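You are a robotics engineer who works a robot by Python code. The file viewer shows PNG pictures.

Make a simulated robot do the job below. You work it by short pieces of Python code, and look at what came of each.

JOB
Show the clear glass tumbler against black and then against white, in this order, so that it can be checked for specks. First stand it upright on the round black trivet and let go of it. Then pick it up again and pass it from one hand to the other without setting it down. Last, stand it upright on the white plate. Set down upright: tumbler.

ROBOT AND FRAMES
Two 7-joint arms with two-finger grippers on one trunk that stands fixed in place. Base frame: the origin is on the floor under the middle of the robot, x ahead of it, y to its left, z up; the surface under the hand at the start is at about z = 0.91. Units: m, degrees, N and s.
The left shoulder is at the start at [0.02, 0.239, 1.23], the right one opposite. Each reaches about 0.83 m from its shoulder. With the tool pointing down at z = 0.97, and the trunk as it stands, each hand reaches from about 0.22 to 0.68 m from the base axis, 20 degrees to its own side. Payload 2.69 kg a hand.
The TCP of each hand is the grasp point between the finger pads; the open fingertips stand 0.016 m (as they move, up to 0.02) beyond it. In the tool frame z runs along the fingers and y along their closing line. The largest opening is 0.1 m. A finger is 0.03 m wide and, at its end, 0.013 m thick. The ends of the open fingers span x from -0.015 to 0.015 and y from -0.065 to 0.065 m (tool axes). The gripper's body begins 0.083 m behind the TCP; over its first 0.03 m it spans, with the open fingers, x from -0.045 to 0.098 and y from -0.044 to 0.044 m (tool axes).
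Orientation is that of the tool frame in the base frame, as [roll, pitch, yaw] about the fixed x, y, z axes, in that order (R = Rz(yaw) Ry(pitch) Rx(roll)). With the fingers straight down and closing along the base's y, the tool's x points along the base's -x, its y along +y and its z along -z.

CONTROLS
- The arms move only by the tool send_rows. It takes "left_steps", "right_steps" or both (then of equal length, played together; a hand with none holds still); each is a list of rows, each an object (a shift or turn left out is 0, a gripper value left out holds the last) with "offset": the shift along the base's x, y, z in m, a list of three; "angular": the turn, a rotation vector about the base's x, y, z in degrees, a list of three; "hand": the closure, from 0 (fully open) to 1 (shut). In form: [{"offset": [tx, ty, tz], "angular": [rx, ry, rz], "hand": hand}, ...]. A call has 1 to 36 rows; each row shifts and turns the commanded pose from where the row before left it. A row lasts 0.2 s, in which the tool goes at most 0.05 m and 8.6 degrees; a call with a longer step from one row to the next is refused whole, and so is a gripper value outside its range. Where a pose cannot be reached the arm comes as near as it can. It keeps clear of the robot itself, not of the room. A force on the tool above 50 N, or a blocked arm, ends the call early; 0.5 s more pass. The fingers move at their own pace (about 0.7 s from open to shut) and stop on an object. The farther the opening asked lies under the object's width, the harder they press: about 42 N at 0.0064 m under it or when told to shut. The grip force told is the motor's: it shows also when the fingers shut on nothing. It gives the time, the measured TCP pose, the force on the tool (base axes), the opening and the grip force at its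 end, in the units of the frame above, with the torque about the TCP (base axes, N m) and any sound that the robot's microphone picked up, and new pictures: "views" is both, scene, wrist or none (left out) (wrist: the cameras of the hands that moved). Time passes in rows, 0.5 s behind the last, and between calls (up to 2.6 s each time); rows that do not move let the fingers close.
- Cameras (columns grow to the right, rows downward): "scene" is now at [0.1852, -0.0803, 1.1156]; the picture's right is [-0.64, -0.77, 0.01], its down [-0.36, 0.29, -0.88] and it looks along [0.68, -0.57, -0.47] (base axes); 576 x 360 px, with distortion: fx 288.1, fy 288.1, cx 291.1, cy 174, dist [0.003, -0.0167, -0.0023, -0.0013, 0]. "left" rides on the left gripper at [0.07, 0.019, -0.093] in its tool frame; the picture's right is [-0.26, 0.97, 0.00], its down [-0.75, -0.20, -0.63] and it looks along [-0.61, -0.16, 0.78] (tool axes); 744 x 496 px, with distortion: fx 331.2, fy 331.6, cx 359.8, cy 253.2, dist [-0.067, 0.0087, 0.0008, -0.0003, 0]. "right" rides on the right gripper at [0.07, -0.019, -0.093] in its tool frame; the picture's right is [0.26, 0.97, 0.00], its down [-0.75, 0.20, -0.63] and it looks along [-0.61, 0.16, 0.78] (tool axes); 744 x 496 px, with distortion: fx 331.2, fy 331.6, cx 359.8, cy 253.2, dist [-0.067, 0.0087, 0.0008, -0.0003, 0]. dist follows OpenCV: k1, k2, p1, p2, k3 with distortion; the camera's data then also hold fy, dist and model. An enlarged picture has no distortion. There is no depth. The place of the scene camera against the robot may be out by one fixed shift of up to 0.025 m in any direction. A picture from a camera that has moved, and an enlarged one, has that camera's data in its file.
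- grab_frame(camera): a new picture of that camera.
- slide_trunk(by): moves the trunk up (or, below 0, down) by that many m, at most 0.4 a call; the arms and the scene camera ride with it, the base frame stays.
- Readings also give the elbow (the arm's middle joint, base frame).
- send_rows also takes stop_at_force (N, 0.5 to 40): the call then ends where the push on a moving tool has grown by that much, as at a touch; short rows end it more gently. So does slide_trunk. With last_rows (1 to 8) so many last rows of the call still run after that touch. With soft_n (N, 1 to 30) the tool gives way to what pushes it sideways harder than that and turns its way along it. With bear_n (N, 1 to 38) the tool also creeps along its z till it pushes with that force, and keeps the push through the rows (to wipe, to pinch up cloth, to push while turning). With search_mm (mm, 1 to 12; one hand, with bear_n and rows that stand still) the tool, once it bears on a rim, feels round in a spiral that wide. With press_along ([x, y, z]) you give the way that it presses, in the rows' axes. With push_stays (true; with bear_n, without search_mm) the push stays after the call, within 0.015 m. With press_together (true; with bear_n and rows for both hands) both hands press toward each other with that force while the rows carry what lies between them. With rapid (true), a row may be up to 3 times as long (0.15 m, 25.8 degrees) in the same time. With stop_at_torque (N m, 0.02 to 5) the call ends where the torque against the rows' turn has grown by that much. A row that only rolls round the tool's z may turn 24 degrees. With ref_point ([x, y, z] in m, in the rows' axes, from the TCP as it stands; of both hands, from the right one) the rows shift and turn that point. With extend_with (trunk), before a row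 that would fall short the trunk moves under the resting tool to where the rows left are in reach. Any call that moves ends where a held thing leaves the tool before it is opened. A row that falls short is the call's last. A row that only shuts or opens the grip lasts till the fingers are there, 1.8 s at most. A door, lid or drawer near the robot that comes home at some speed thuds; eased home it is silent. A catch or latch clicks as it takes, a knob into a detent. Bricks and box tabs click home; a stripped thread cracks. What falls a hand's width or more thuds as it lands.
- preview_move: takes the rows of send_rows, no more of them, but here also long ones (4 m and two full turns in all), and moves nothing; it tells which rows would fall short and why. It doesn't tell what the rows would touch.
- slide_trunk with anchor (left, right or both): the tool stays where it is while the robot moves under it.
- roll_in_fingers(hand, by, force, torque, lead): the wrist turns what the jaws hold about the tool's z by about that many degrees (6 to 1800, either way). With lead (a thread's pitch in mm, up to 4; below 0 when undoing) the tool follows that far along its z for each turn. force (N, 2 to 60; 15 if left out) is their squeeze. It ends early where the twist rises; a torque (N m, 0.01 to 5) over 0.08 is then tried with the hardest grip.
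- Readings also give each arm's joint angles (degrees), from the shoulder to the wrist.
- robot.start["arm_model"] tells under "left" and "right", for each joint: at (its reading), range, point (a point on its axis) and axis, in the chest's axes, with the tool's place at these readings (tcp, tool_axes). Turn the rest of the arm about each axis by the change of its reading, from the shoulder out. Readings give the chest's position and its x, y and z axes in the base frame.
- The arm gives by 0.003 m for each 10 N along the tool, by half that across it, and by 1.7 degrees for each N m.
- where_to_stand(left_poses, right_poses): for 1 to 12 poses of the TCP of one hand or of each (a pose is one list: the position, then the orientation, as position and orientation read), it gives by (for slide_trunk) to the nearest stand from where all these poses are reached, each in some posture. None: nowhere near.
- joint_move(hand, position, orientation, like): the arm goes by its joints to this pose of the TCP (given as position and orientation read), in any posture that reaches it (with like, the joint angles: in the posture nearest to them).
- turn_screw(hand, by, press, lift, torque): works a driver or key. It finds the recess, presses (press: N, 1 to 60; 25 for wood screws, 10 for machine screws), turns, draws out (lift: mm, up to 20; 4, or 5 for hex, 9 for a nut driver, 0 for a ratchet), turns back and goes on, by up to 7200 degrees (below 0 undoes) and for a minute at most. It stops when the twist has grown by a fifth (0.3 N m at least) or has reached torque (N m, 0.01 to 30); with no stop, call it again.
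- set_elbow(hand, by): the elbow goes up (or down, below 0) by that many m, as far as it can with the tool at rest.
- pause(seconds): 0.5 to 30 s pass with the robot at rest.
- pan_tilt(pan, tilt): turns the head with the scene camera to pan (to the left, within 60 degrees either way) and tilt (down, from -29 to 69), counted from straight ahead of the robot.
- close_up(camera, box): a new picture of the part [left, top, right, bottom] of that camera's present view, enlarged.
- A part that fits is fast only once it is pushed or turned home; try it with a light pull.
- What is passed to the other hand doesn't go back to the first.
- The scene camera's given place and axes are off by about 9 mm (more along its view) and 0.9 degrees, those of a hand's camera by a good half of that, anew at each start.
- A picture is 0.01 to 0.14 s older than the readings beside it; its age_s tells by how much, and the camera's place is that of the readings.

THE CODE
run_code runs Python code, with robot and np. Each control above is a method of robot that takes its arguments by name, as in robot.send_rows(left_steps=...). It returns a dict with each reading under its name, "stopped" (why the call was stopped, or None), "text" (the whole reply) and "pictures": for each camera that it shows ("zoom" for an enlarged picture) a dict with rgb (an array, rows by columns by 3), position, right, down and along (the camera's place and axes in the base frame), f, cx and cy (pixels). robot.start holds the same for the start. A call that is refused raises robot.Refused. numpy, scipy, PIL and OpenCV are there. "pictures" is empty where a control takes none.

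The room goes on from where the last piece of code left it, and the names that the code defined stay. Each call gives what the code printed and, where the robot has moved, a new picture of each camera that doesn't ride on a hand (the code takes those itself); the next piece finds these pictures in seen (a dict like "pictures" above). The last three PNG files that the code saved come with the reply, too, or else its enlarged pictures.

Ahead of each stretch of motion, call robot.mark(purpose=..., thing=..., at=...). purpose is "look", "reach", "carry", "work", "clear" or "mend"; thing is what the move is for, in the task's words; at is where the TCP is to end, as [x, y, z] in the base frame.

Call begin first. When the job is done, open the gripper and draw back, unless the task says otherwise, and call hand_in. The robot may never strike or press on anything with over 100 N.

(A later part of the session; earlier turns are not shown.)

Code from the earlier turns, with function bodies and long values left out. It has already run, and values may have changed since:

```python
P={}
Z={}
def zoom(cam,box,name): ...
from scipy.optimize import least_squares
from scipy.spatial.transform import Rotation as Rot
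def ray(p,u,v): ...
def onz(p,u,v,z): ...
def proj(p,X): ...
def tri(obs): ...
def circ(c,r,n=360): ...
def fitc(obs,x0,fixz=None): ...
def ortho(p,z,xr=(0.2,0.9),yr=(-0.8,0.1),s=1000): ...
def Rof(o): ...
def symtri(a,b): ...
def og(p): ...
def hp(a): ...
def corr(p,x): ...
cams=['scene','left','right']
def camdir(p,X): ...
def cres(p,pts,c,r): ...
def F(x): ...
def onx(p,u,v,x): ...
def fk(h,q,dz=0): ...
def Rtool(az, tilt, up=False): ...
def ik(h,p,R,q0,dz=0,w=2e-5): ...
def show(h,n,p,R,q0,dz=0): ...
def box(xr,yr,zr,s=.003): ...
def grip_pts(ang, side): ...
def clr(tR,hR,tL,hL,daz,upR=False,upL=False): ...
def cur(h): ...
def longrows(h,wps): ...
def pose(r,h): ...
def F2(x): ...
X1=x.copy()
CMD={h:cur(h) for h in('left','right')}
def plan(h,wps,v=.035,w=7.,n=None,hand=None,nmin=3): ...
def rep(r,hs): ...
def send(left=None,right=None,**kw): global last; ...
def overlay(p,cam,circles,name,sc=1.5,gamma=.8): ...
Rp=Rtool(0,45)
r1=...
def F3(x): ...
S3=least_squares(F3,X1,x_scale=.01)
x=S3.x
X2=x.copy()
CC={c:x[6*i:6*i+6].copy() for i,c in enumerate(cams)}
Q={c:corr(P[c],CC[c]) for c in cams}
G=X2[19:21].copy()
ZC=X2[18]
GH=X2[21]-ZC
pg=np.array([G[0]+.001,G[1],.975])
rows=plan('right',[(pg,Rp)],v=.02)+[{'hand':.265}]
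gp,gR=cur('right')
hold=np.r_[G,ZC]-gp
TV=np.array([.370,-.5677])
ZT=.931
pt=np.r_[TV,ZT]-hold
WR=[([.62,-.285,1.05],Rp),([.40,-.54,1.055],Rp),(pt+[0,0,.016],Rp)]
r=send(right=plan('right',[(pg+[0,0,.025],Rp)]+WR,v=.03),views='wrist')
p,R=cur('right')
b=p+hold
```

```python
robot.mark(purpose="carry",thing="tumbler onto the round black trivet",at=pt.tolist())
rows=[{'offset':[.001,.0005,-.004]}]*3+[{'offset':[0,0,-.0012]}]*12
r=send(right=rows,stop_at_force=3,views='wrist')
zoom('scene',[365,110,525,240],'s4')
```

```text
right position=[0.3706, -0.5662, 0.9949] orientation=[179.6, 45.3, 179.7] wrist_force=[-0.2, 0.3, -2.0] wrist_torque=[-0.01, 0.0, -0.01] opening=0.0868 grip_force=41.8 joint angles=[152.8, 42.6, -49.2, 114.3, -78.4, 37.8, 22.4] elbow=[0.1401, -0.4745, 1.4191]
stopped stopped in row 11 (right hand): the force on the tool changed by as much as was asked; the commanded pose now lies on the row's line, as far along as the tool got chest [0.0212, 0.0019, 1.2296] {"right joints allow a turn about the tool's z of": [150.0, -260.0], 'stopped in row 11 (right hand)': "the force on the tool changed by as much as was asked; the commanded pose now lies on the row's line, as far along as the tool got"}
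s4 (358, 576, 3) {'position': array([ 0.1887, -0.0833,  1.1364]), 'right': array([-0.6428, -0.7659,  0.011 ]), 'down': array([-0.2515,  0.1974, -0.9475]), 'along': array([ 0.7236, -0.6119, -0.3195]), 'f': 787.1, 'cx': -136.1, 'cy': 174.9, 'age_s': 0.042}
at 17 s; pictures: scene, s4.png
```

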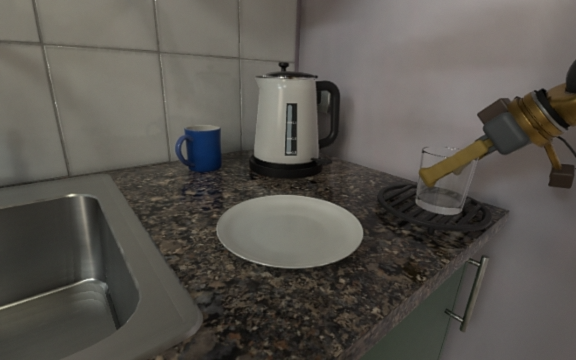

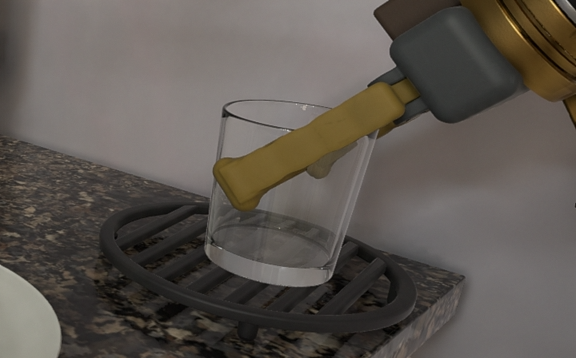

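```python
p,R=cur('right');G2=(p+hold);ZT=G2[2]-.0003;print(G2)
Rlow=Rtool(0,85);back=np.array([.308,G2[1],ZT+.027])
robot.mark(purpose="clear",thing="tumbler on the round black trivet",at=back.tolist())
mv=plan('right',[([.325,G2[1],.998],Rtool(0,55)),(back,Rlow)],v=.02,w=6)
r=send(right=[{'offset':[0,0,-.0007]},{'hand':0},{'hand':0}]+mv,views='wrist')
W4=r['pictures']['right']
overlay(W4,'right',[(G2+[0,0,GH],.0397),(G2,.035),(X2[28:31],X2[31])],'w4',gamma=.7)
zoom('scene',[365,110,576,260],'s5')
```

```text
[ 0.3717 -0.5663  0.9308]
right position=[0.3068, -0.5656, 0.9566] orientation=[-177.8, 84.8, -178.0] wrist_force=[-0.1, 0.5, -0.5] wrist_torque=[-0.01, 0.04, -0.04] opening=0.0997 grip_force=0.1 joint angles=[148.9, 74.6, -54.5, 106.4, -80.5, 83.0, -4.0] elbow=[0.0701, -0.5549, 1.2713]
stopped None chest [0.021, 0.0021, 1.23] {"right joints allow a turn about the tool's z of": [170.0, -170.0]}
s5 (358, 576, 3) {'position': array([ 0.1885, -0.0832,  1.1369]), 'right': array([-0.6428, -0.7659,  0.011 ]), 'down': array([-0.2513,  0.1973, -0.9476]), 'along': array([ 0.7236, -0.6119, -0.3193]), 'f': 674.5, 'cx': -139.9, 'cy': 150.7, 'age_s': 0.04}
at 21 s; pictures: scene, w4.png, s5.png
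```

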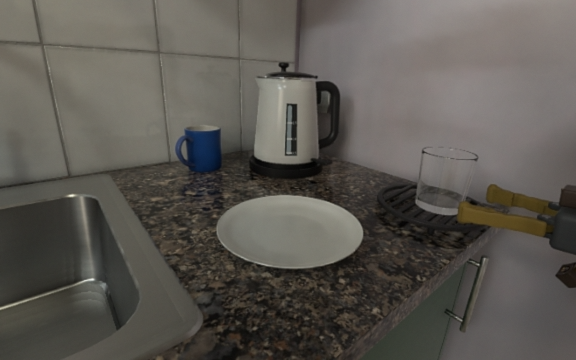

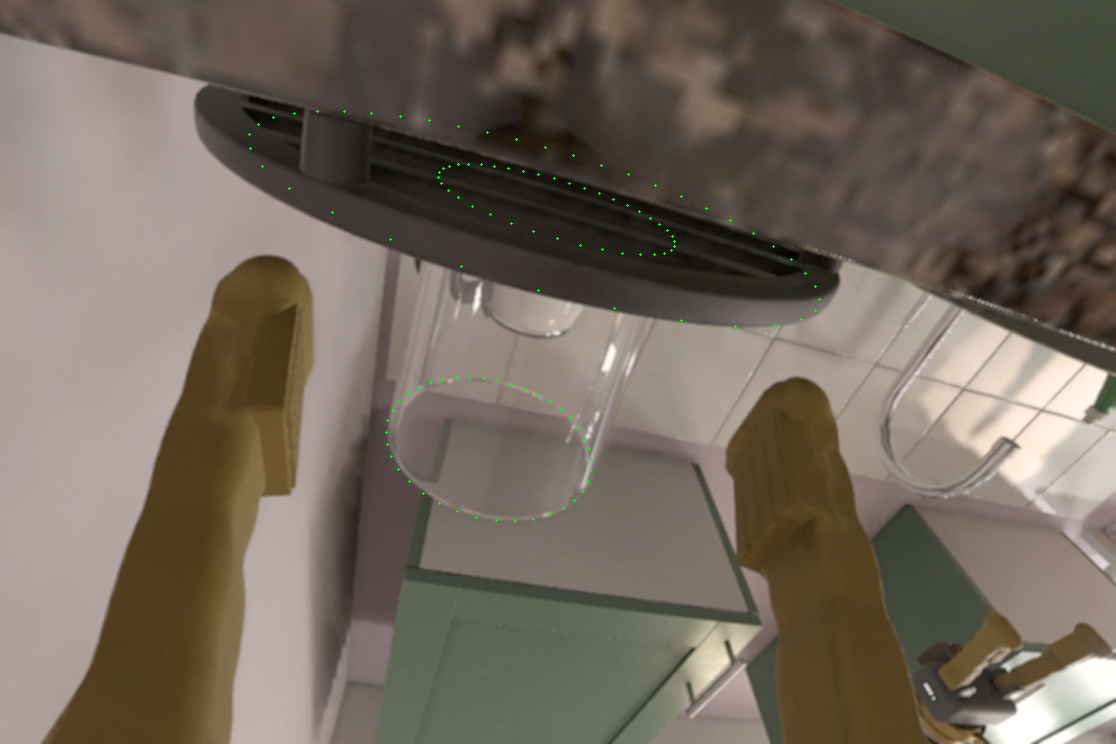

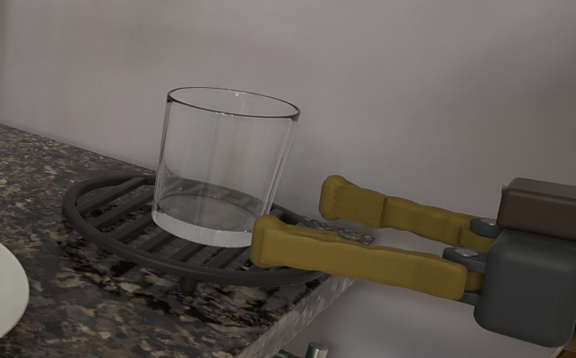

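```python
last=robot.pause(seconds=1.5)
pl=np.array([G2[0]+.0015,G2[1]-.0003,ZT+.025])
robot.mark(purpose="reach",thing="tumbler on the trivet",at=pl.tolist())
r=send(right=plan('right',[(pl,Rlow)],v=.016)+[{'offset':[0,0,0]},{'hand':.3}],views='wrist')
overlay(r['pictures']['right'],'right',[(G2+[0,0,GH],.0397),(G2,.035)],'w5',gamma=.7)
p=zoom('scene',[365,110,576,260],'s6')
overlay(p,'scene',[(G2+[0,0,GH],.0397),(G2,.035)],'s6',sc=2,gamma=.7)
```

```text
right position=[0.372, -0.5682, 0.9554] orientation=[-177.7, 84.8, -178.0] wrist_force=[-0.1, 0.2, 0.6] wrist_torque=[0.05, -0.04, -0.01] opening=0.0749 grip_force=24.2 joint angles=[147.5, 76.9, -40.8, 102.7, -78.3, 70.6, -4.6] elbow=[0.0669, -0.5569, 1.2643]
stopped None chest [0.0209, 0.0021, 1.2299] {'left_mean force': [-0.21, 0.02, 0.11], 'right_mean force': [-0.05, -0.37, 0.38], "right joints allow a turn about the tool's z of": [170.0, -170.0]}
s6 (358, 576, 3) {'position': array([ 0.1885, -0.0832,  1.1367]), 'right': array([-0.6428, -0.7659,  0.0109]), 'down': array([-0.2512,  0.1973, -0.9476]), 'along': array([ 0.7236, -0.6119, -0.3193]), 'f': 674.5, 'cx': -139.9, 'cy': 150.7, 'age_s': 0.024}
at 26 s; pictures: scene, w5.png, s6.png
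```

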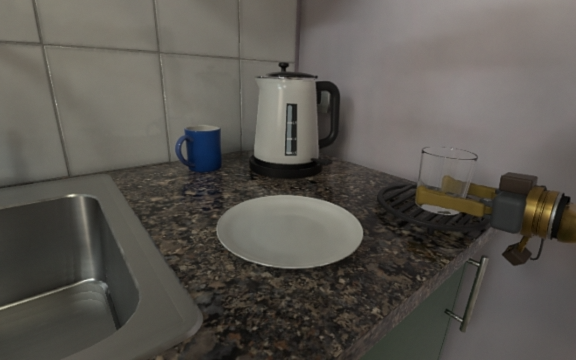

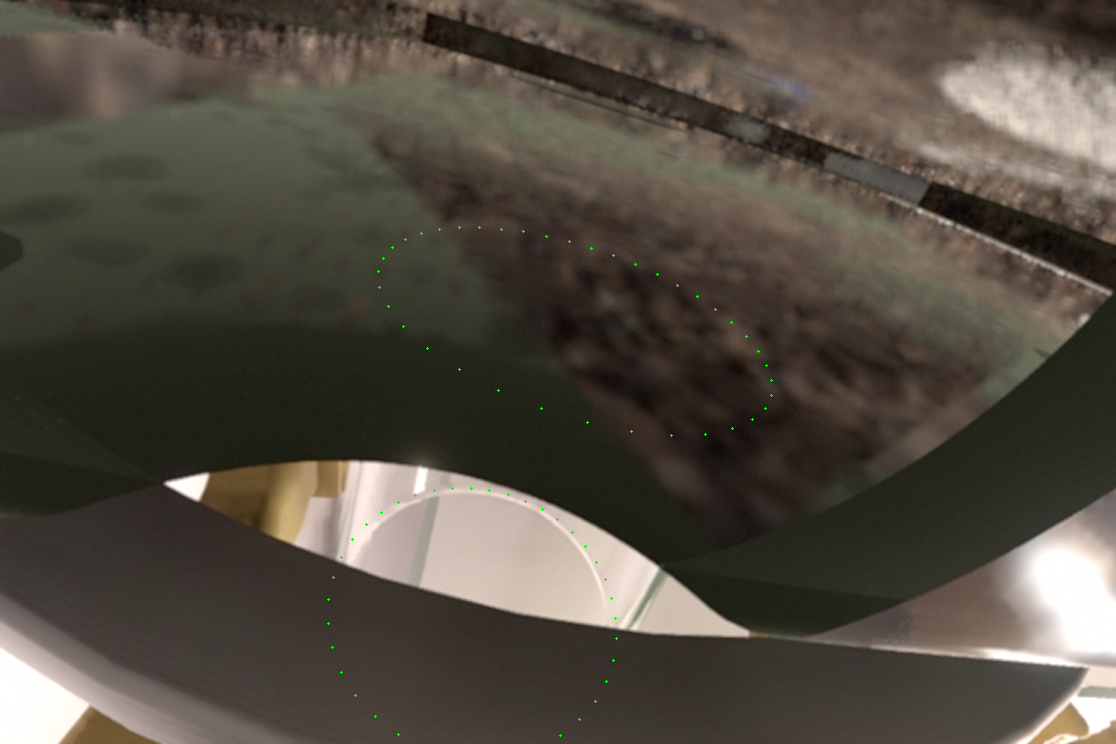

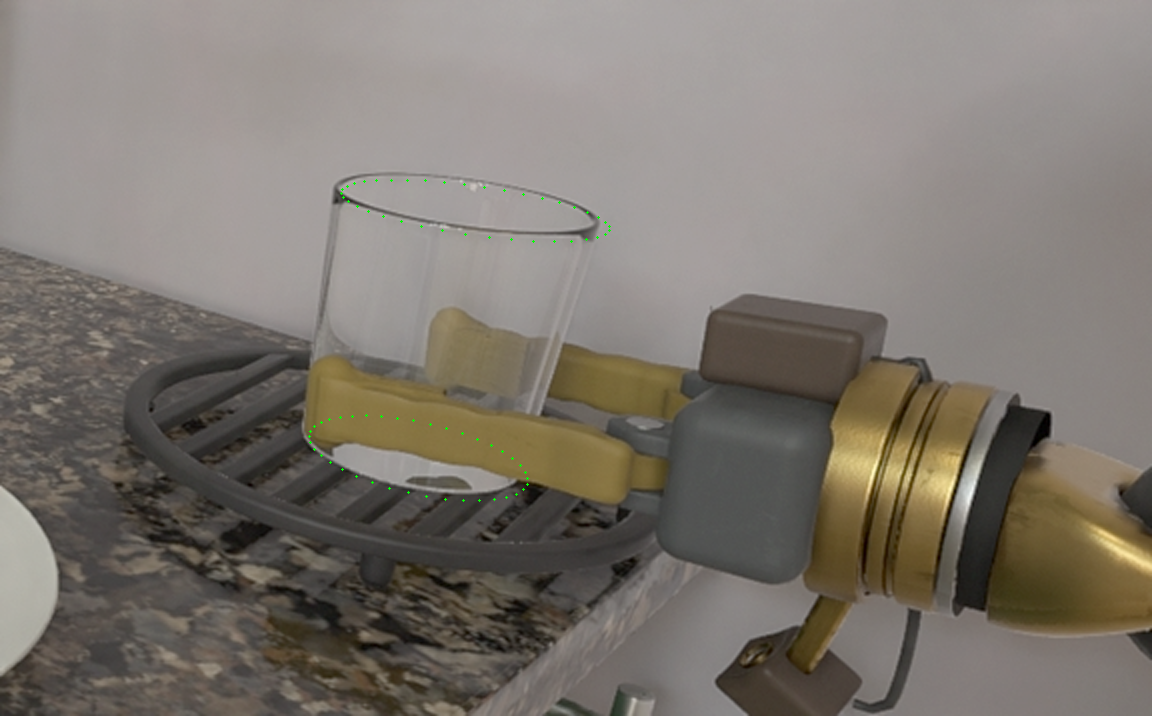

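```python
print('spout ray at y=.09',[ (lambda o,d:o+d*(.09-o[1])/d[1])(*ray(corr(W4,CC['right']),u/1.5,v/1.5)) for u,v in((1010,443),(940,495),(925,298))])
p,R=cur('right');inhand=R.T@(np.array([G2[0],p[1],ZT])-p);axh=R.T@[0,0,1];print(inhand,axh)
HO=np.array([.47,-.215,1.065]);RhoR=Rtool(70,85);RhoL=Rtool(-88,57)
gb=HO+RhoR@inhand;pgl=gb+[0,0,.071];preL=pgl-.085*RhoL[:,2]
print(gb,preL,clr(85,.025,57,.071,158))
WR=[([.370,-.567,1.05],Rlow),([.41,-.44,1.07],Rtool(22,85)),(HO,RhoR)]
WR2=[(HO-.07*RhoR[:,2],RhoR),([.37,-.47,1.09],Rtool(20,85))]
PL=X2[23:25]
WL=[(preL,RhoL),(pgl,RhoL),None,None,(np.r_[PL,1.03],RhoL),(np.r_[PL,.98],RhoL)]
print(robot.preview_move(right_steps=longrows('right',WR+[None]+WR2+[None,None]),left_steps=longrows('left',[None,None]+WL))['text'])
rr_=plan('right',WR,v=.03,w=6);n=len(rr_);ll_=plan('left',WL[:1],n=n);print(n,max(np.linalg.norm(w['angular']) for w in ll_))
print(robot.preview_move(right_steps=rr_,left_steps=ll_)['text'])
print(CMD['right'][0]+np.cumsum([w['offset'] for w in rr_],0))
```

```text
spout ray at y=.09 [array([0.6498, 0.09  , 1.1136]), array([0.6686, 0.09  , 1.2267]), array([0.8974, 0.09  , 1.0289])]
[0.0249 0.0001 0.0019] [-0.9959 -0.0036 -0.0906]
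[ 0.4698 -0.2152  1.0401] [ 0.4673 -0.144   1.1574] 6
every row is in reach
19 6.356831673844048
every row is in reach
[[ 0.3728 -0.5666  0.9604]
 [ 0.3719 -0.5668  0.9753]
 [ 0.3708 -0.5669  1.    ]
 [ 0.3701 -0.567   1.0297]
 [ 0.3722 -0.5604  1.0557]
 [ 0.381  -0.5329  1.0625]
 [ 0.39   -0.5048  1.0663]
 [ 0.3989 -0.4765  1.0687]
 [ 0.4076 -0.4481  1.0699]
 [ 0.4159 -0.4196  1.07  ]
 [ 0.4241 -0.391   1.0699]
 [ 0.4321 -0.3624  1.0698]
 [ 0.4398 -0.3339  1.0695]
 [ 0.4472 -0.3062  1.069 ]
 [ 0.4542 -0.2792  1.0682]
 [ 0.4608 -0.253   1.0671]
 [ 0.466  -0.2317  1.066 ]
 [ 0.469  -0.2192  1.0653]
 [ 0.47   -0.215   1.065 ]]
at 26 s; pictures: scene
```

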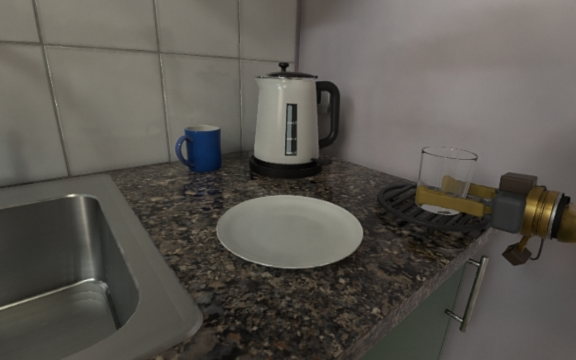

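```python
robot.mark(purpose="carry",thing="tumbler to the other hand",at=HO.tolist())
rr_[0]['hand']=.33
r=send(right=rr_,left=ll_,views='wrist')
p,R=cur('right');gb=p+R@inhand;ax=R@axh;print(gb,ax)
WLp=r['pictures']['left'];WRp=r['pictures']['right']
overlay(WRp,'right',[(gb+ax*GH,.0397),(gb,.035)],'w6r',gamma=.8)
overlay(WLp,'left',[(gb+ax*GH,.0397),(gb,.035)],'w6l',gamma=.8)
```

```text
left position=[0.465, -0.144, 1.158] orientation=[-179.4, 57.3, 92.8] wrist_force=[-0.1, -0.3, -0.1] wrist_torque=[-0.01, 0.0, 0.0] opening=0.1 grip_force=0.0 joint angles=[108.5, 16.1, 74.5, 93.1, -43.4, -25.7, -35.4] elbow=[0.324, 0.3001, 1.3231]
right position=[0.4695, -0.2147, 1.0639] orientation=[-179.9, 85.2, -110.0] wrist_force=[-0.1, -0.3, -2.6] wrist_torque=[0.01, 0.0, -0.03] opening=0.0749 grip_force=40.6 joint angles=[125.2, 33.8, -3.8, 105.8, -105.5, 73.6, 16.3] elbow=[0.2567, -0.4206, 1.3615]
stopped None chest [0.0215, 0.002, 1.2291] {"left joints allow a turn about the tool's z of": [150.0, -290.0], "right joints allow a turn about the tool's z of": [150.0, -230.0]}
[ 0.4694 -0.2148  1.039 ] [ 0.0009 -0.0077  1.    ]
at 31 s; pictures: scene, w6r.png, w6l.png
```

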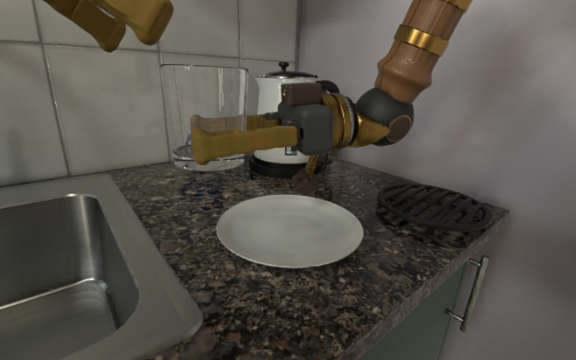

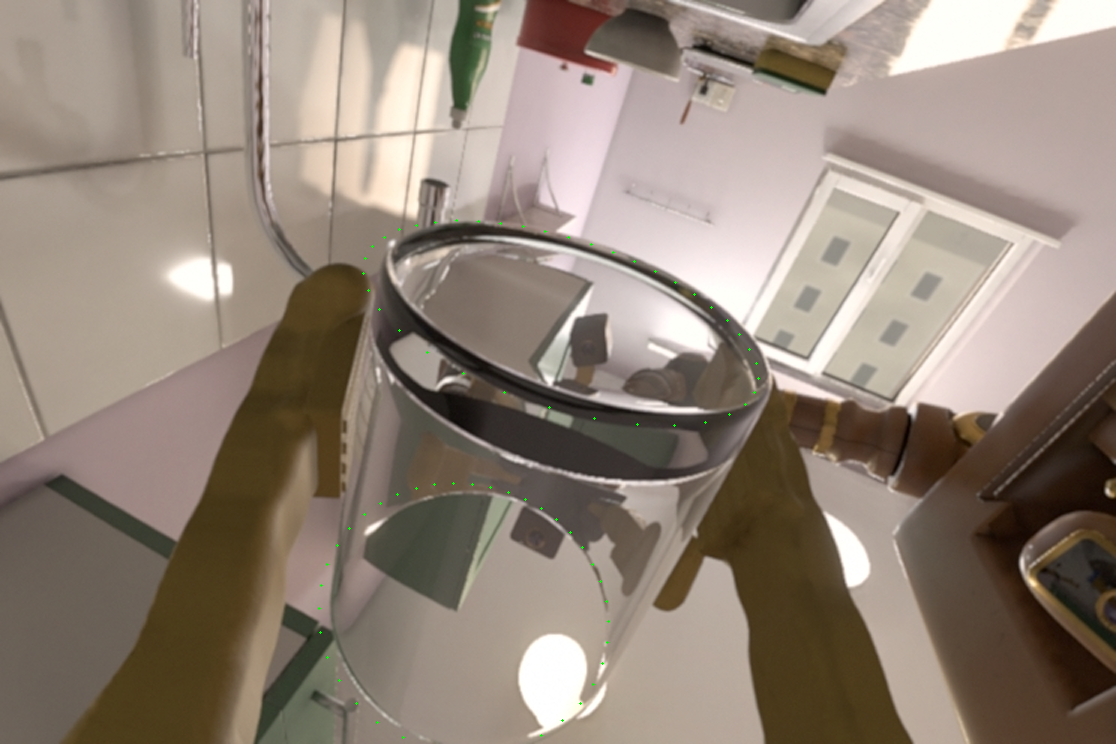

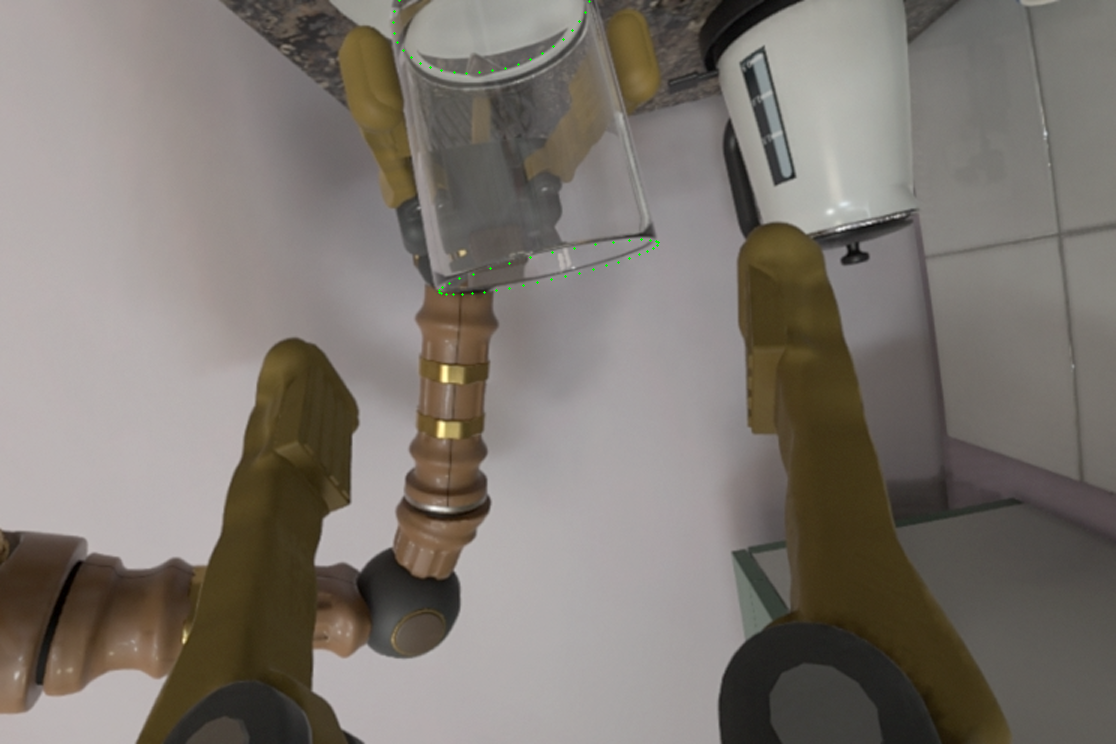

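```python
pgl=np.array([.4700,-.2155,1.1105])
robot.mark(purpose="reach",thing="tumbler in the right hand",at=pgl.tolist())
r=send(left=plan('left',[(pgl,RhoL)],v=.017)+[{'offset':[0,0,0]}],views='wrist')
rep(r,['right'])
p,R=cur('right');gb=p+R@inhand;ax=R@axh
pl_,Rl_=cur('left');print('glass axis at grip height in left tool',Rl_.T@(gb+ax*.085-pl_))
overlay(r['pictures']['left'],'left',[(gb+ax*GH,.0397),(gb,.035)],'w7l',gamma=.8)
p=zoom('scene',[100,20,330,190],'s7');overlay(p,'scene',[],'s7',sc=2)
```

```text
left position=[0.4679, -0.2145, 1.1107] orientation=[-179.6, 57.2, 92.1] wrist_force=[-0.3, 0.3, -0.3] wrist_torque=[-0.01, 0.01, -0.01] opening=0.1 grip_force=0.1 joint angles=[103.4, 3.4, 72.4, 82.2, -43.6, -22.0, -36.6] elbow=[0.3385, 0.232, 1.2952]
stopped None chest [0.0214, 0.002, 1.2291] {"left joints allow a turn about the tool's z of": [150.0, -280.0]}
right position=[0.4695, -0.2148, 1.064] orientation=[-179.8, 85.2, -109.9] wrist_force=[0.8, 0.3, -3.2] wrist_torque=[0.02, 0.01, -0.01] opening=0.0749 grip_force=40.9 joint angles=[125.2, 33.8, -3.8, 105.8, -105.5, 73.6, 16.3] elbow=[0.2567, -0.4206, 1.3615]
stopped None chest [0.0214, 0.002, 1.2291] {"left joints allow a turn about the tool's z of": [150.0, -280.0]}
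glass axis at grip height in left tool [-0.0118  0.0015 -0.0063]
s7 (358, 576, 3) {'position': array([ 0.1889, -0.0833,  1.1359]), 'right': array([-0.6429, -0.7659,  0.0111]), 'down': array([-0.2516,  0.1975, -0.9475]), 'along': array([ 0.7235, -0.6119, -0.3196]), 'f': 606.7, 'cx': 448.3, 'cy': 324.0, 'age_s': 0.033}
at 33 s; pictures: scene, w7l.png, s7.png
```

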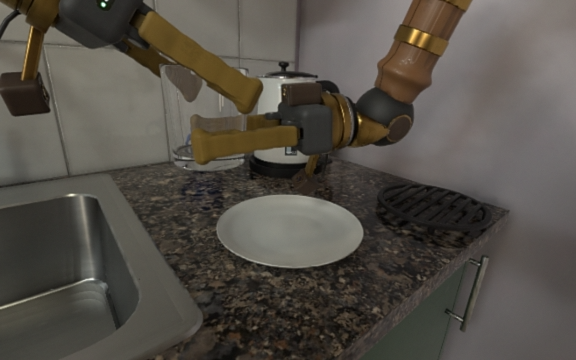

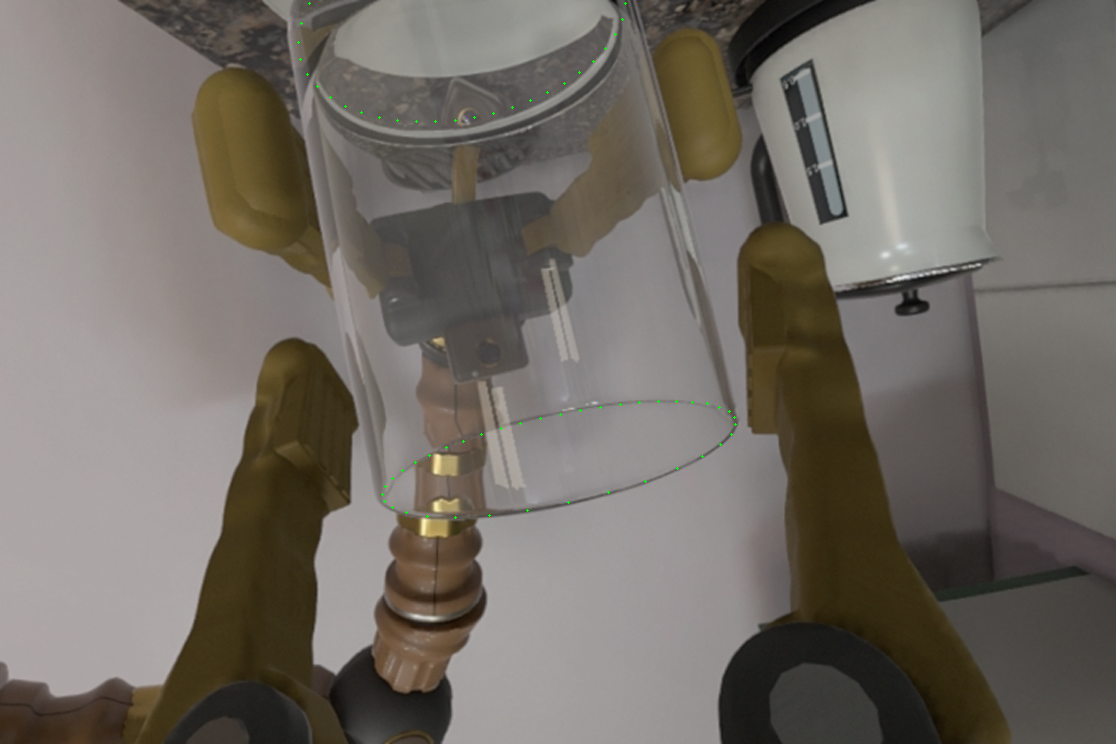

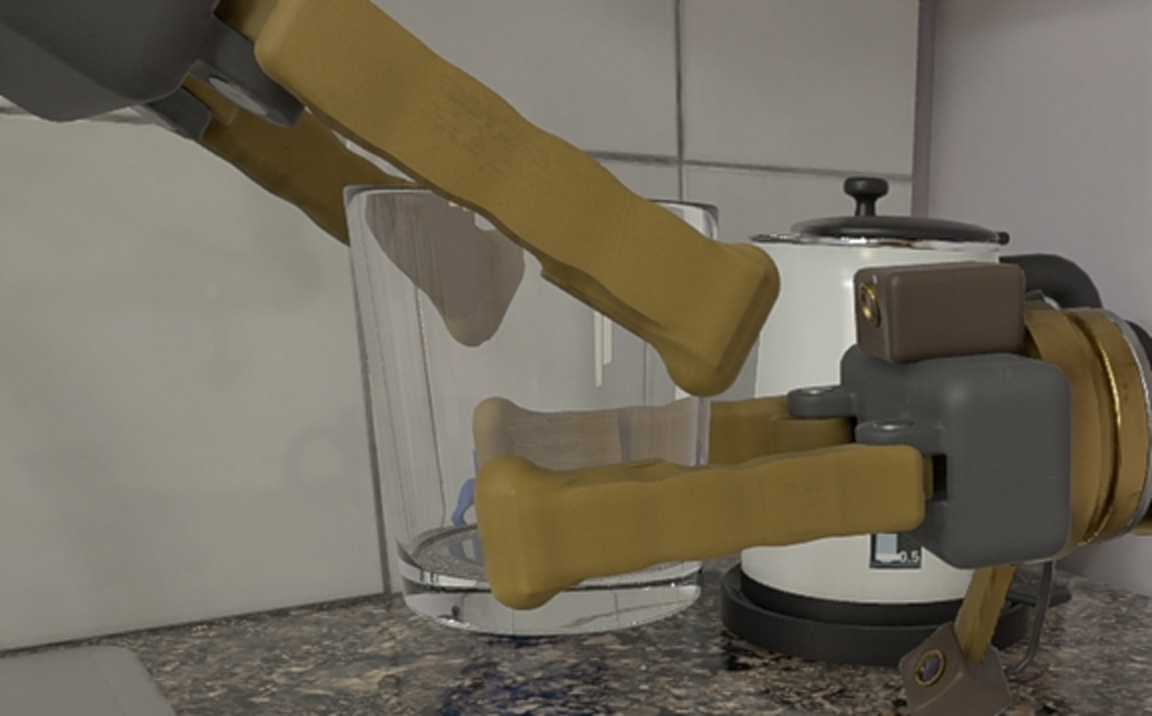

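```python
robot.mark(purpose="reach",thing="tumbler in the right hand",at=(pgl+[.0006,-.001,-.004]).tolist())
r=send(left=[{'offset':[.0006,-.001,-.004]},{'hand':.08},{'hand':.235},{'hand':.235}],views='wrist')
rep(r,['right'])
p,R=cur('right');gb=p+R@inhand;ax=R@axh
pl_,Rl_=cur('left');inL=Rl_.T@(gb-pl_);axL=Rl_.T@ax;print(inL,axL)
W8=r['pictures']['left']
overlay(W8,'left',[(gb+ax*GH,.0397),(gb,.035)],'w8l',gamma=.8)
```

```text
left position=[0.4692, -0.2161, 1.1078] orientation=[-179.7, 57.4, 92.1] wrist_force=[3.6, 0.7, 1.5] wrist_torque=[-0.1, 0.12, 0.02] opening=0.088 grip_force=41.6 joint angles=[102.7, 3.2, 72.6, 81.6, -43.7, -21.9, -37.2] elbow=[0.3377, 0.2287, 1.2929]
stopped None chest [0.0215, 0.002, 1.2291] {'left_mean force': [2.24, 0.55, 1.64], 'right_mean force': [-2.17, -0.28, -4.29], "left joints allow a turn about the tool's z of": [140.0, -280.0]}
right position=[0.4693, -0.2151, 1.0639] orientation=[-175.2, 85.3, -105.2] wrist_force=[-4.1, -1.3, -4.9] wrist_torque=[0.11, -0.29, -0.01] opening=0.0749 grip_force=40.8 joint angles=[125.2, 33.9, -3.7, 105.8, -105.5, 73.7, 15.9] elbow=[0.2567, -0.4206, 1.3615]
stopped None chest [0.0215, 0.002, 1.2291] {'left_mean force': [2.24, 0.55, 1.64], 'right_mean force': [-2.17, -0.28, -4.29], "left joints allow a turn about the tool's z of": [140.0, -280.0]}
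[0.0585 0.0004 0.0363] [-0.8462 -0.0091 -0.5327]
at 35 s; pictures: scene, w8l.png
```

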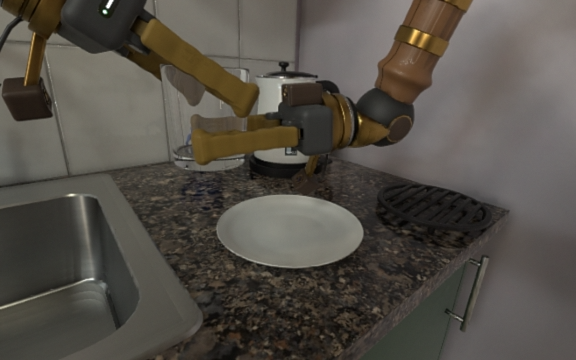

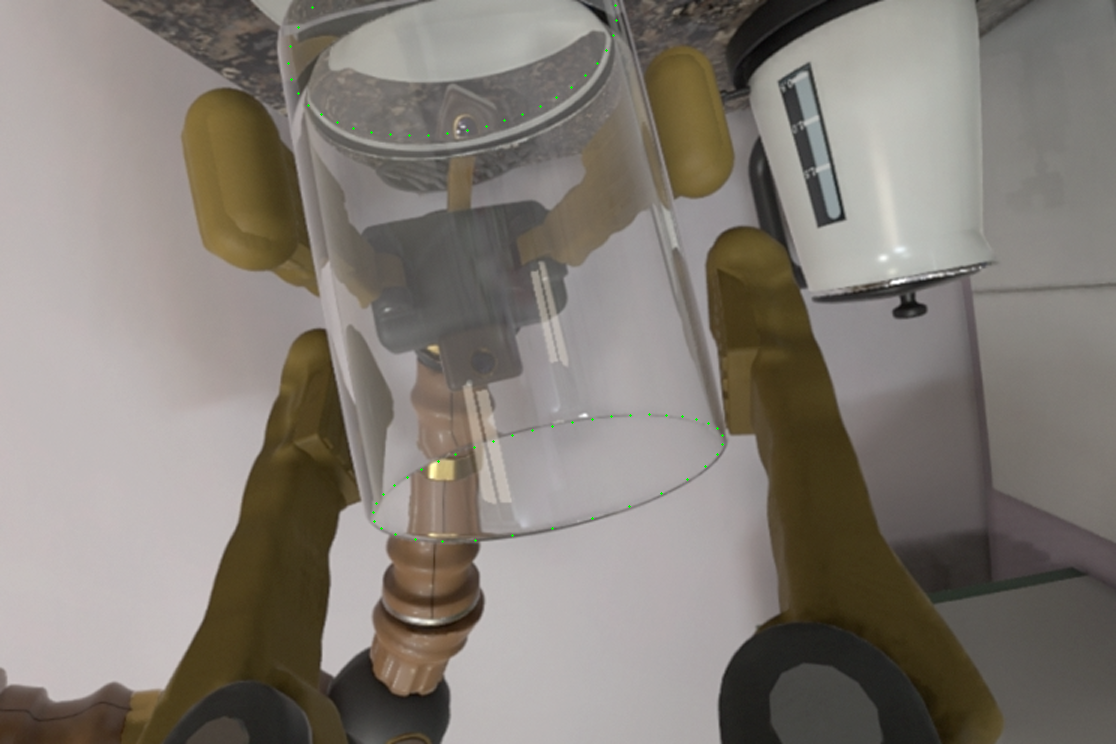

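```python
d=np.array([np.cos(np.radians(70)),np.sin(np.radians(70)),0])
endR=np.array([.355,-.47,1.09])
rows=[{'hand':0},{'hand':0}]+plan('right',[(HO-.04*d,RhoR),(HO-.08*d,RhoR),(endR,Rtool(25,85))],v=.03,w=6)
pv=robot.preview_move(right_steps=rows)['text'];print(pv)
if 'every row' in pv:
    robot.mark(purpose="clear",thing="tumbler, now in the left hand",at=endR.tolist())
    r=send(right=rows);rep(r,['left'])
    pl_,Rl_=cur('left');gb=pl_+Rl_@inL;ax=Rl_@axL;print(gb,ax)
    W9=robot.grab_frame(camera='left')['pictures']['left']
    overlay(W9,'left',[(gb+ax*GH,.0397),(gb,.035)],'w9l',gamma=.8)
    p=zoom('scene',[100,20,330,190],'s9');overlay(p,'scene',[(gb+ax*GH,.0397),(gb,.035)],'s9',sc=2)
```

```text
every row is in reach
right position=[0.3541, -0.4698, 1.0893] orientation=[-179.2, 84.8, -154.4] wrist_force=[-0.5, 0.3, 0.0] wrist_torque=[0.0, -0.02, -0.01] opening=0.0997 grip_force=0.0 joint angles=[152.0, 46.5, -55.7, 120.0, -92.3, 87.5, 6.9] elbow=[0.1304, -0.4886, 1.4001]
stopped None chest [0.0217, -0.0, 1.2292] {"right joints allow a turn about the tool's z of": [160.0, -180.0]}
left position=[0.468, -0.2155, 1.1069] orientation=[179.9, 57.2, 91.7] wrist_force=[0.6, -0.5, -0.1] wrist_torque=[-0.02, 0.01, 0.01] opening=0.088 grip_force=41.7 joint angles=[102.9, 3.1, 72.3, 81.8, -43.8, -21.7, -37.0] elbow=[0.3377, 0.2264, 1.295]
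stopped None chest [0.0217, -0.0, 1.2292] {"right joints allow a turn about the tool's z of": [160.0, -180.0]}
[ 0.4684 -0.2144  1.0381] [-0.0097 -0.0109  0.9999]
s9 (358, 576, 3) {'position': array([ 0.1888, -0.0832,  1.1358]), 'right': array([-0.6428, -0.7659,  0.0112]), 'down': array([-0.2515,  0.1973, -0.9475]), 'along': array([ 0.7235, -0.6119, -0.3195]), 'f': 606.7, 'cx': 448.3, 'cy': 324.0, 'age_s': 0.049}
at 39 s; pictures: scene, w9l.png, s9.png
```

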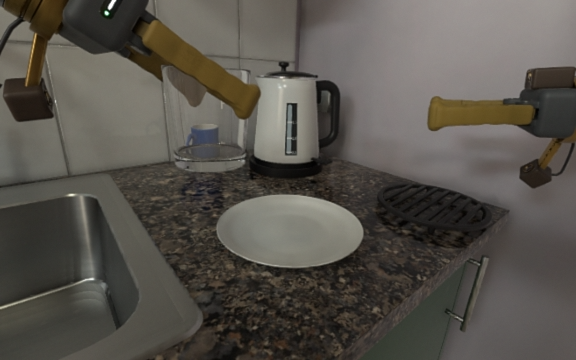

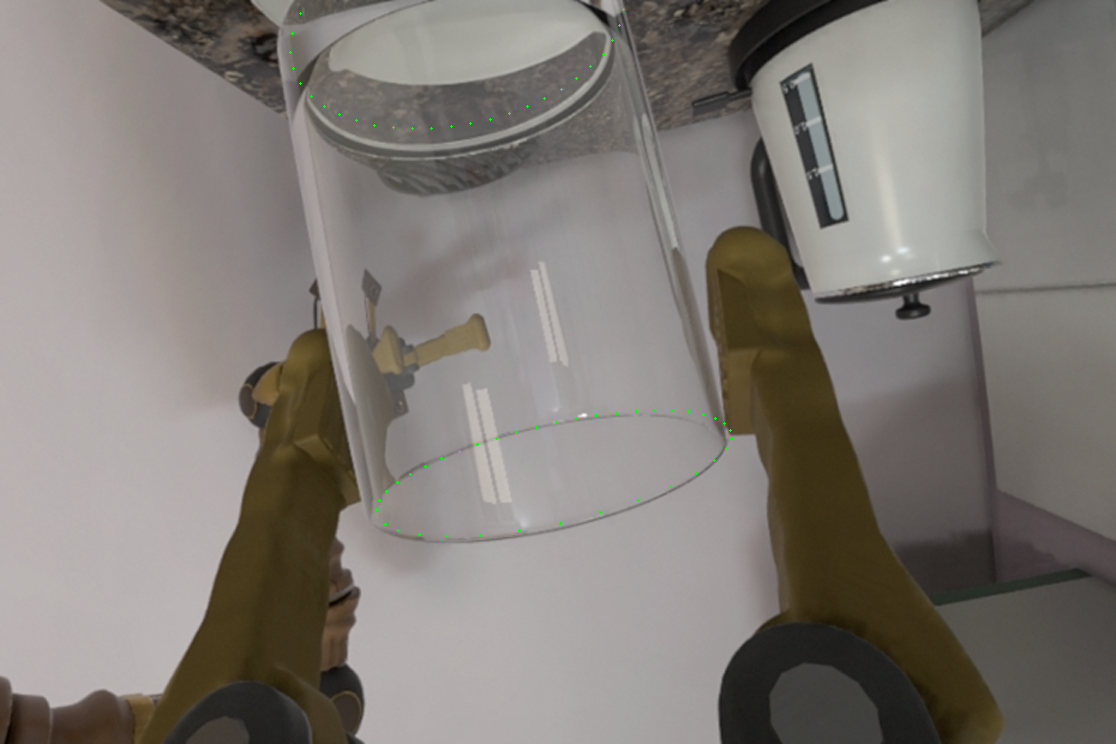

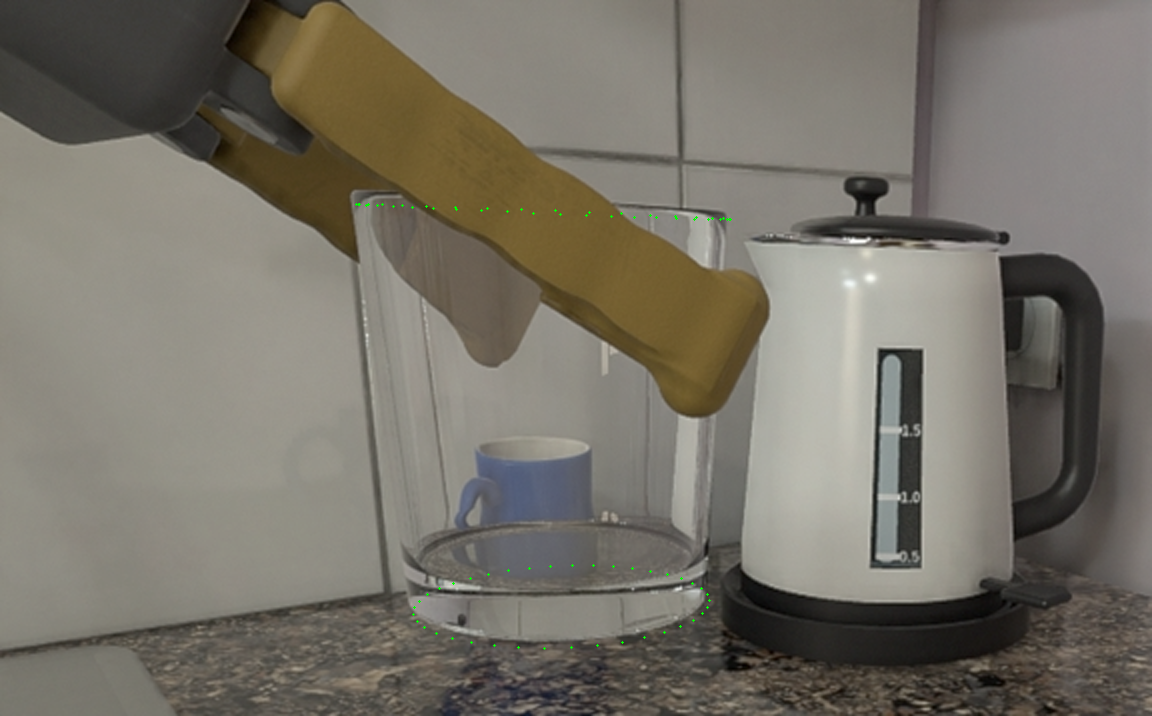

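```python
Rfix=Rot.from_rotvec(np.cross(ax,[0,0,1])).as_matrix()@Rl_
pp=np.r_[PL,.919]-Rfix@inL+[.001,0,0];print(pp)
rows=plan('left',[(pp+[0,.02,.07],Rfix),(pp+[0,0,.014],Rfix)],v=.025)
dn=[{'offset':[0,0,-.003]}]*2+[{'offset':[0,0,-.0012]}]*15
pv=robot.preview_move(left_steps=rows+dn)['text'];print(pv)
if 'every row' in pv:
    robot.mark(purpose="carry",thing="tumbler onto the white plate",at=pp.tolist())
    r=send(left=rows)
    if not r['stopped']: r=send(left=dn,stop_at_force=3)
    pl_,Rl_=cur('left');gb=pl_+Rl_@inL;ax=Rl_@axL;print(gb,ax)
    W9=robot.grab_frame(camera='left')['pictures']['left']
    overlay(W9,'left',[(gb+ax*GH,.0397),(gb,.035),(X2[23:26],X2[26])],'w10l',gamma=.8)
    p=zoom('scene',[170,110,400,280],'s10');overlay(p,'scene',[],'s10',sc=2)
```

```text
[ 0.4694 -0.3238  0.9878]
every row is in reach
left position=[0.4662, -0.325, 1.002] orientation=[-178.6, 58.0, 92.5] wrist_force=[-0.2, -0.1, 0.9] wrist_torque=[0.0, 0.03, -0.01] opening=0.088 grip_force=41.3 joint angles=[84.1, -18.6, 73.8, 50.4, -42.9, -24.7, -50.3] elbow=[0.3132, 0.1096, 1.1932]
stopped None chest [0.0217, -0.0002, 1.2292] {"left joints allow a turn about the tool's z of": [120.0, -60.0]}
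left position=[0.4682, -0.3241, 0.9876] orientation=[-178.7, 58.0, 92.5] wrist_force=[-1.0, -0.6, 0.7] wrist_torque=[0.08, -0.04, -0.03] opening=0.088 grip_force=42.0 joint angles=[81.9, -19.1, 74.0, 48.2, -42.8, -25.2, -52.7] elbow=[0.3087, 0.1058, 1.1801]
stopped stopped in row 13 (left hand): the force on the tool changed by as much as was asked; the commanded pose now lies on the row's line, as far along as the tool got chest [0.0212, -0.0001, 1.2292] {"left joints allow a turn about the tool's z of": [120.0, -30.0], 'stopped in row 13 (left hand)': "the force on the tool changed by as much as was asked; the commanded pose now lies on the row's line, as far along as the tool got"}
[ 0.4677 -0.324   0.9188] [0.0028 0.0035 1.    ]
s10 (358, 576, 3) {'position': array([ 0.1884, -0.0832,  1.1359]), 'right': array([-0.6429, -0.7659,  0.0108]), 'down': array([-0.2511,  0.1974, -0.9476]), 'along': array([ 0.7236, -0.6119, -0.3192]), 'f': 605.8, 'cx': 300.3, 'cy': 134.2, 'age_s': 0.049}
at 45 s; pictures: scene, w10l.png, s10.png
```

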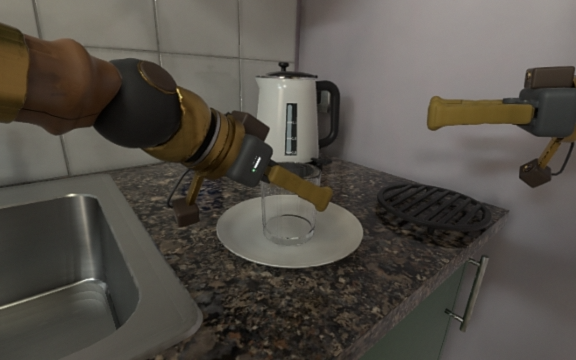

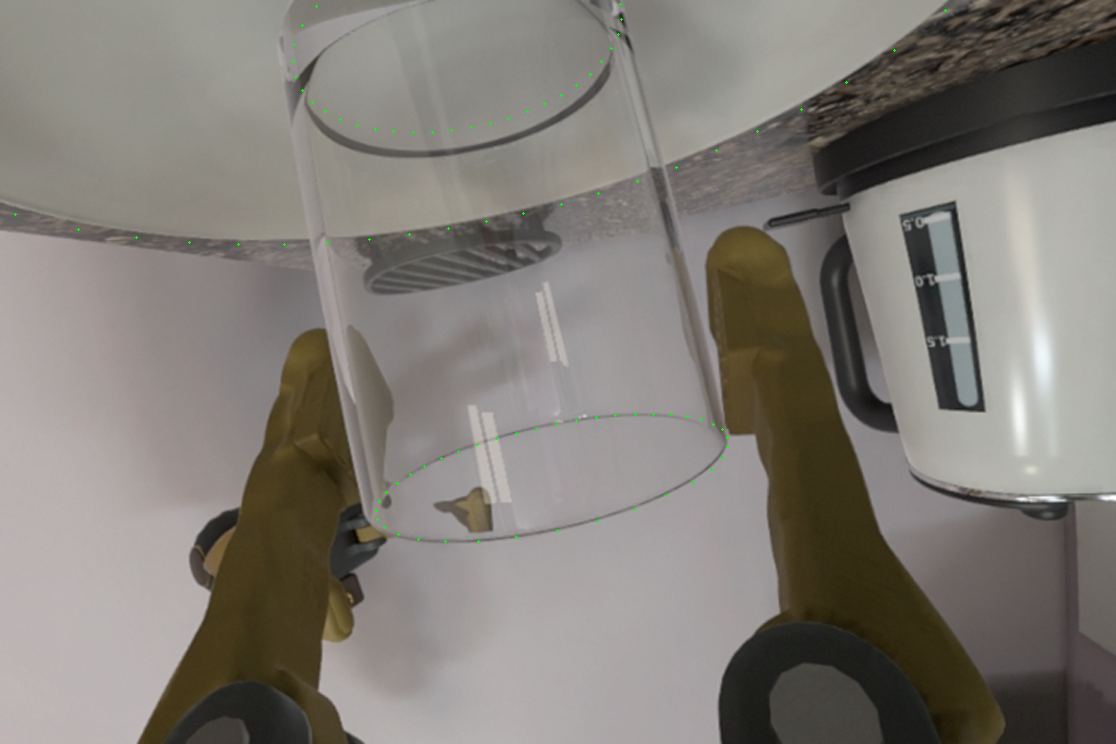

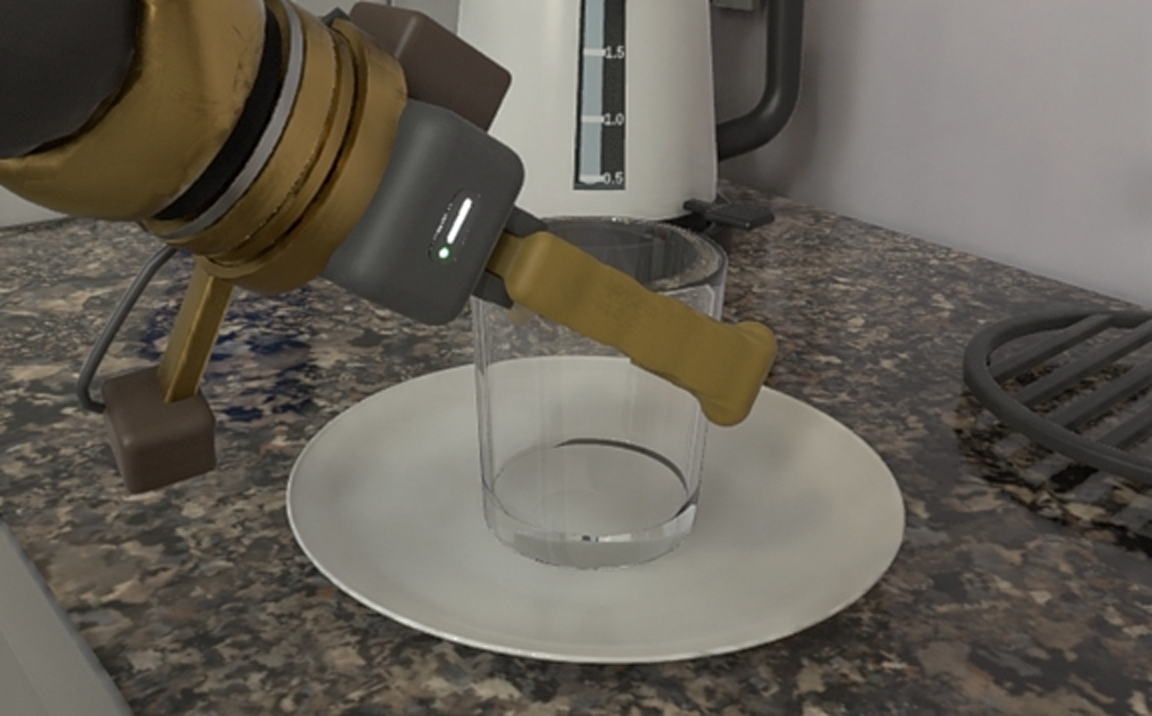

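```python
f0=robot.pause(seconds=.5);f0=f0.get('left_mean force',f0['left_wrist_force'])
r=send(left=[{'offset':[0,0,-.001]},{'offset':[0,0,0]},{'offset':[0,0,0]}])
df=r['left_mean force'][2]-f0[2];print(f0,df)
if df>1.0:
    p0,R0=CMD['left'];endL=p0+[0,.17,.15]
    robot.mark(purpose="clear",thing="tumbler on the white plate",at=endL.tolist())
    r=send(left=[{'hand':0},{'hand':0}]+plan('left',[(p0-.06*R0[:,2],R0),(endL,R0)],v=.025),views='wrist')
    overlay(r['pictures']['left'],'left',[(gb+[0,0,GH],.0397),(gb,.035)],'w11l')
    p=zoom('scene',[170,110,400,280],'s11');overlay(p,'scene',[],'s11',sc=2)
```

```text
left position=[0.4682, -0.3242, 0.9876] orientation=[-178.8, 58.1, 92.3] wrist_force=[-2.1, -0.2, 3.7] wrist_torque=[0.16, -0.02, 0.02] opening=0.088 grip_force=42.2 joint angles=[81.9, -19.2, 74.0, 48.1, -42.8, -25.2, -52.8] elbow=[0.3087, 0.1058, 1.1801]
stopped None chest [0.0205, -0.0004, 1.2293] {'left_mean force': [-1.6, -0.31, 2.96], 'right_mean force': [0.32, 0.65, 0.29], "left joints allow a turn about the tool's z of": [120.0, -30.0]}
[-1.04, -0.19, 1.27] 1.69
left position=[0.4695, -0.1526, 1.1372] orientation=[-178.4, 58.2, 92.6] wrist_force=[-0.8, -0.7, 0.7] wrist_torque=[0.01, 0.03, 0.01] opening=0.0999 grip_force=0.1 joint angles=[106.5, 14.2, 72.6, 90.8, -38.2, -24.1, -42.1] elbow=[0.3265, 0.2896, 1.313]
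stopped None chest [0.021, -0.0004, 1.2292] {"left joints allow a turn about the tool's z of": [150.0, -290.0]}
s11 (358, 576, 3) {'position': array([ 0.1886, -0.0832,  1.1359]), 'right': array([-0.6429, -0.7659,  0.011 ]), 'down': array([-0.2514,  0.1973, -0.9476]), 'along': array([ 0.7236, -0.6119, -0.3194]), 'f': 605.8, 'cx': 300.3, 'cy': 134.2, 'age_s': 0.027}
at 52 s; pictures: scene, w11l.png, s11.png
```

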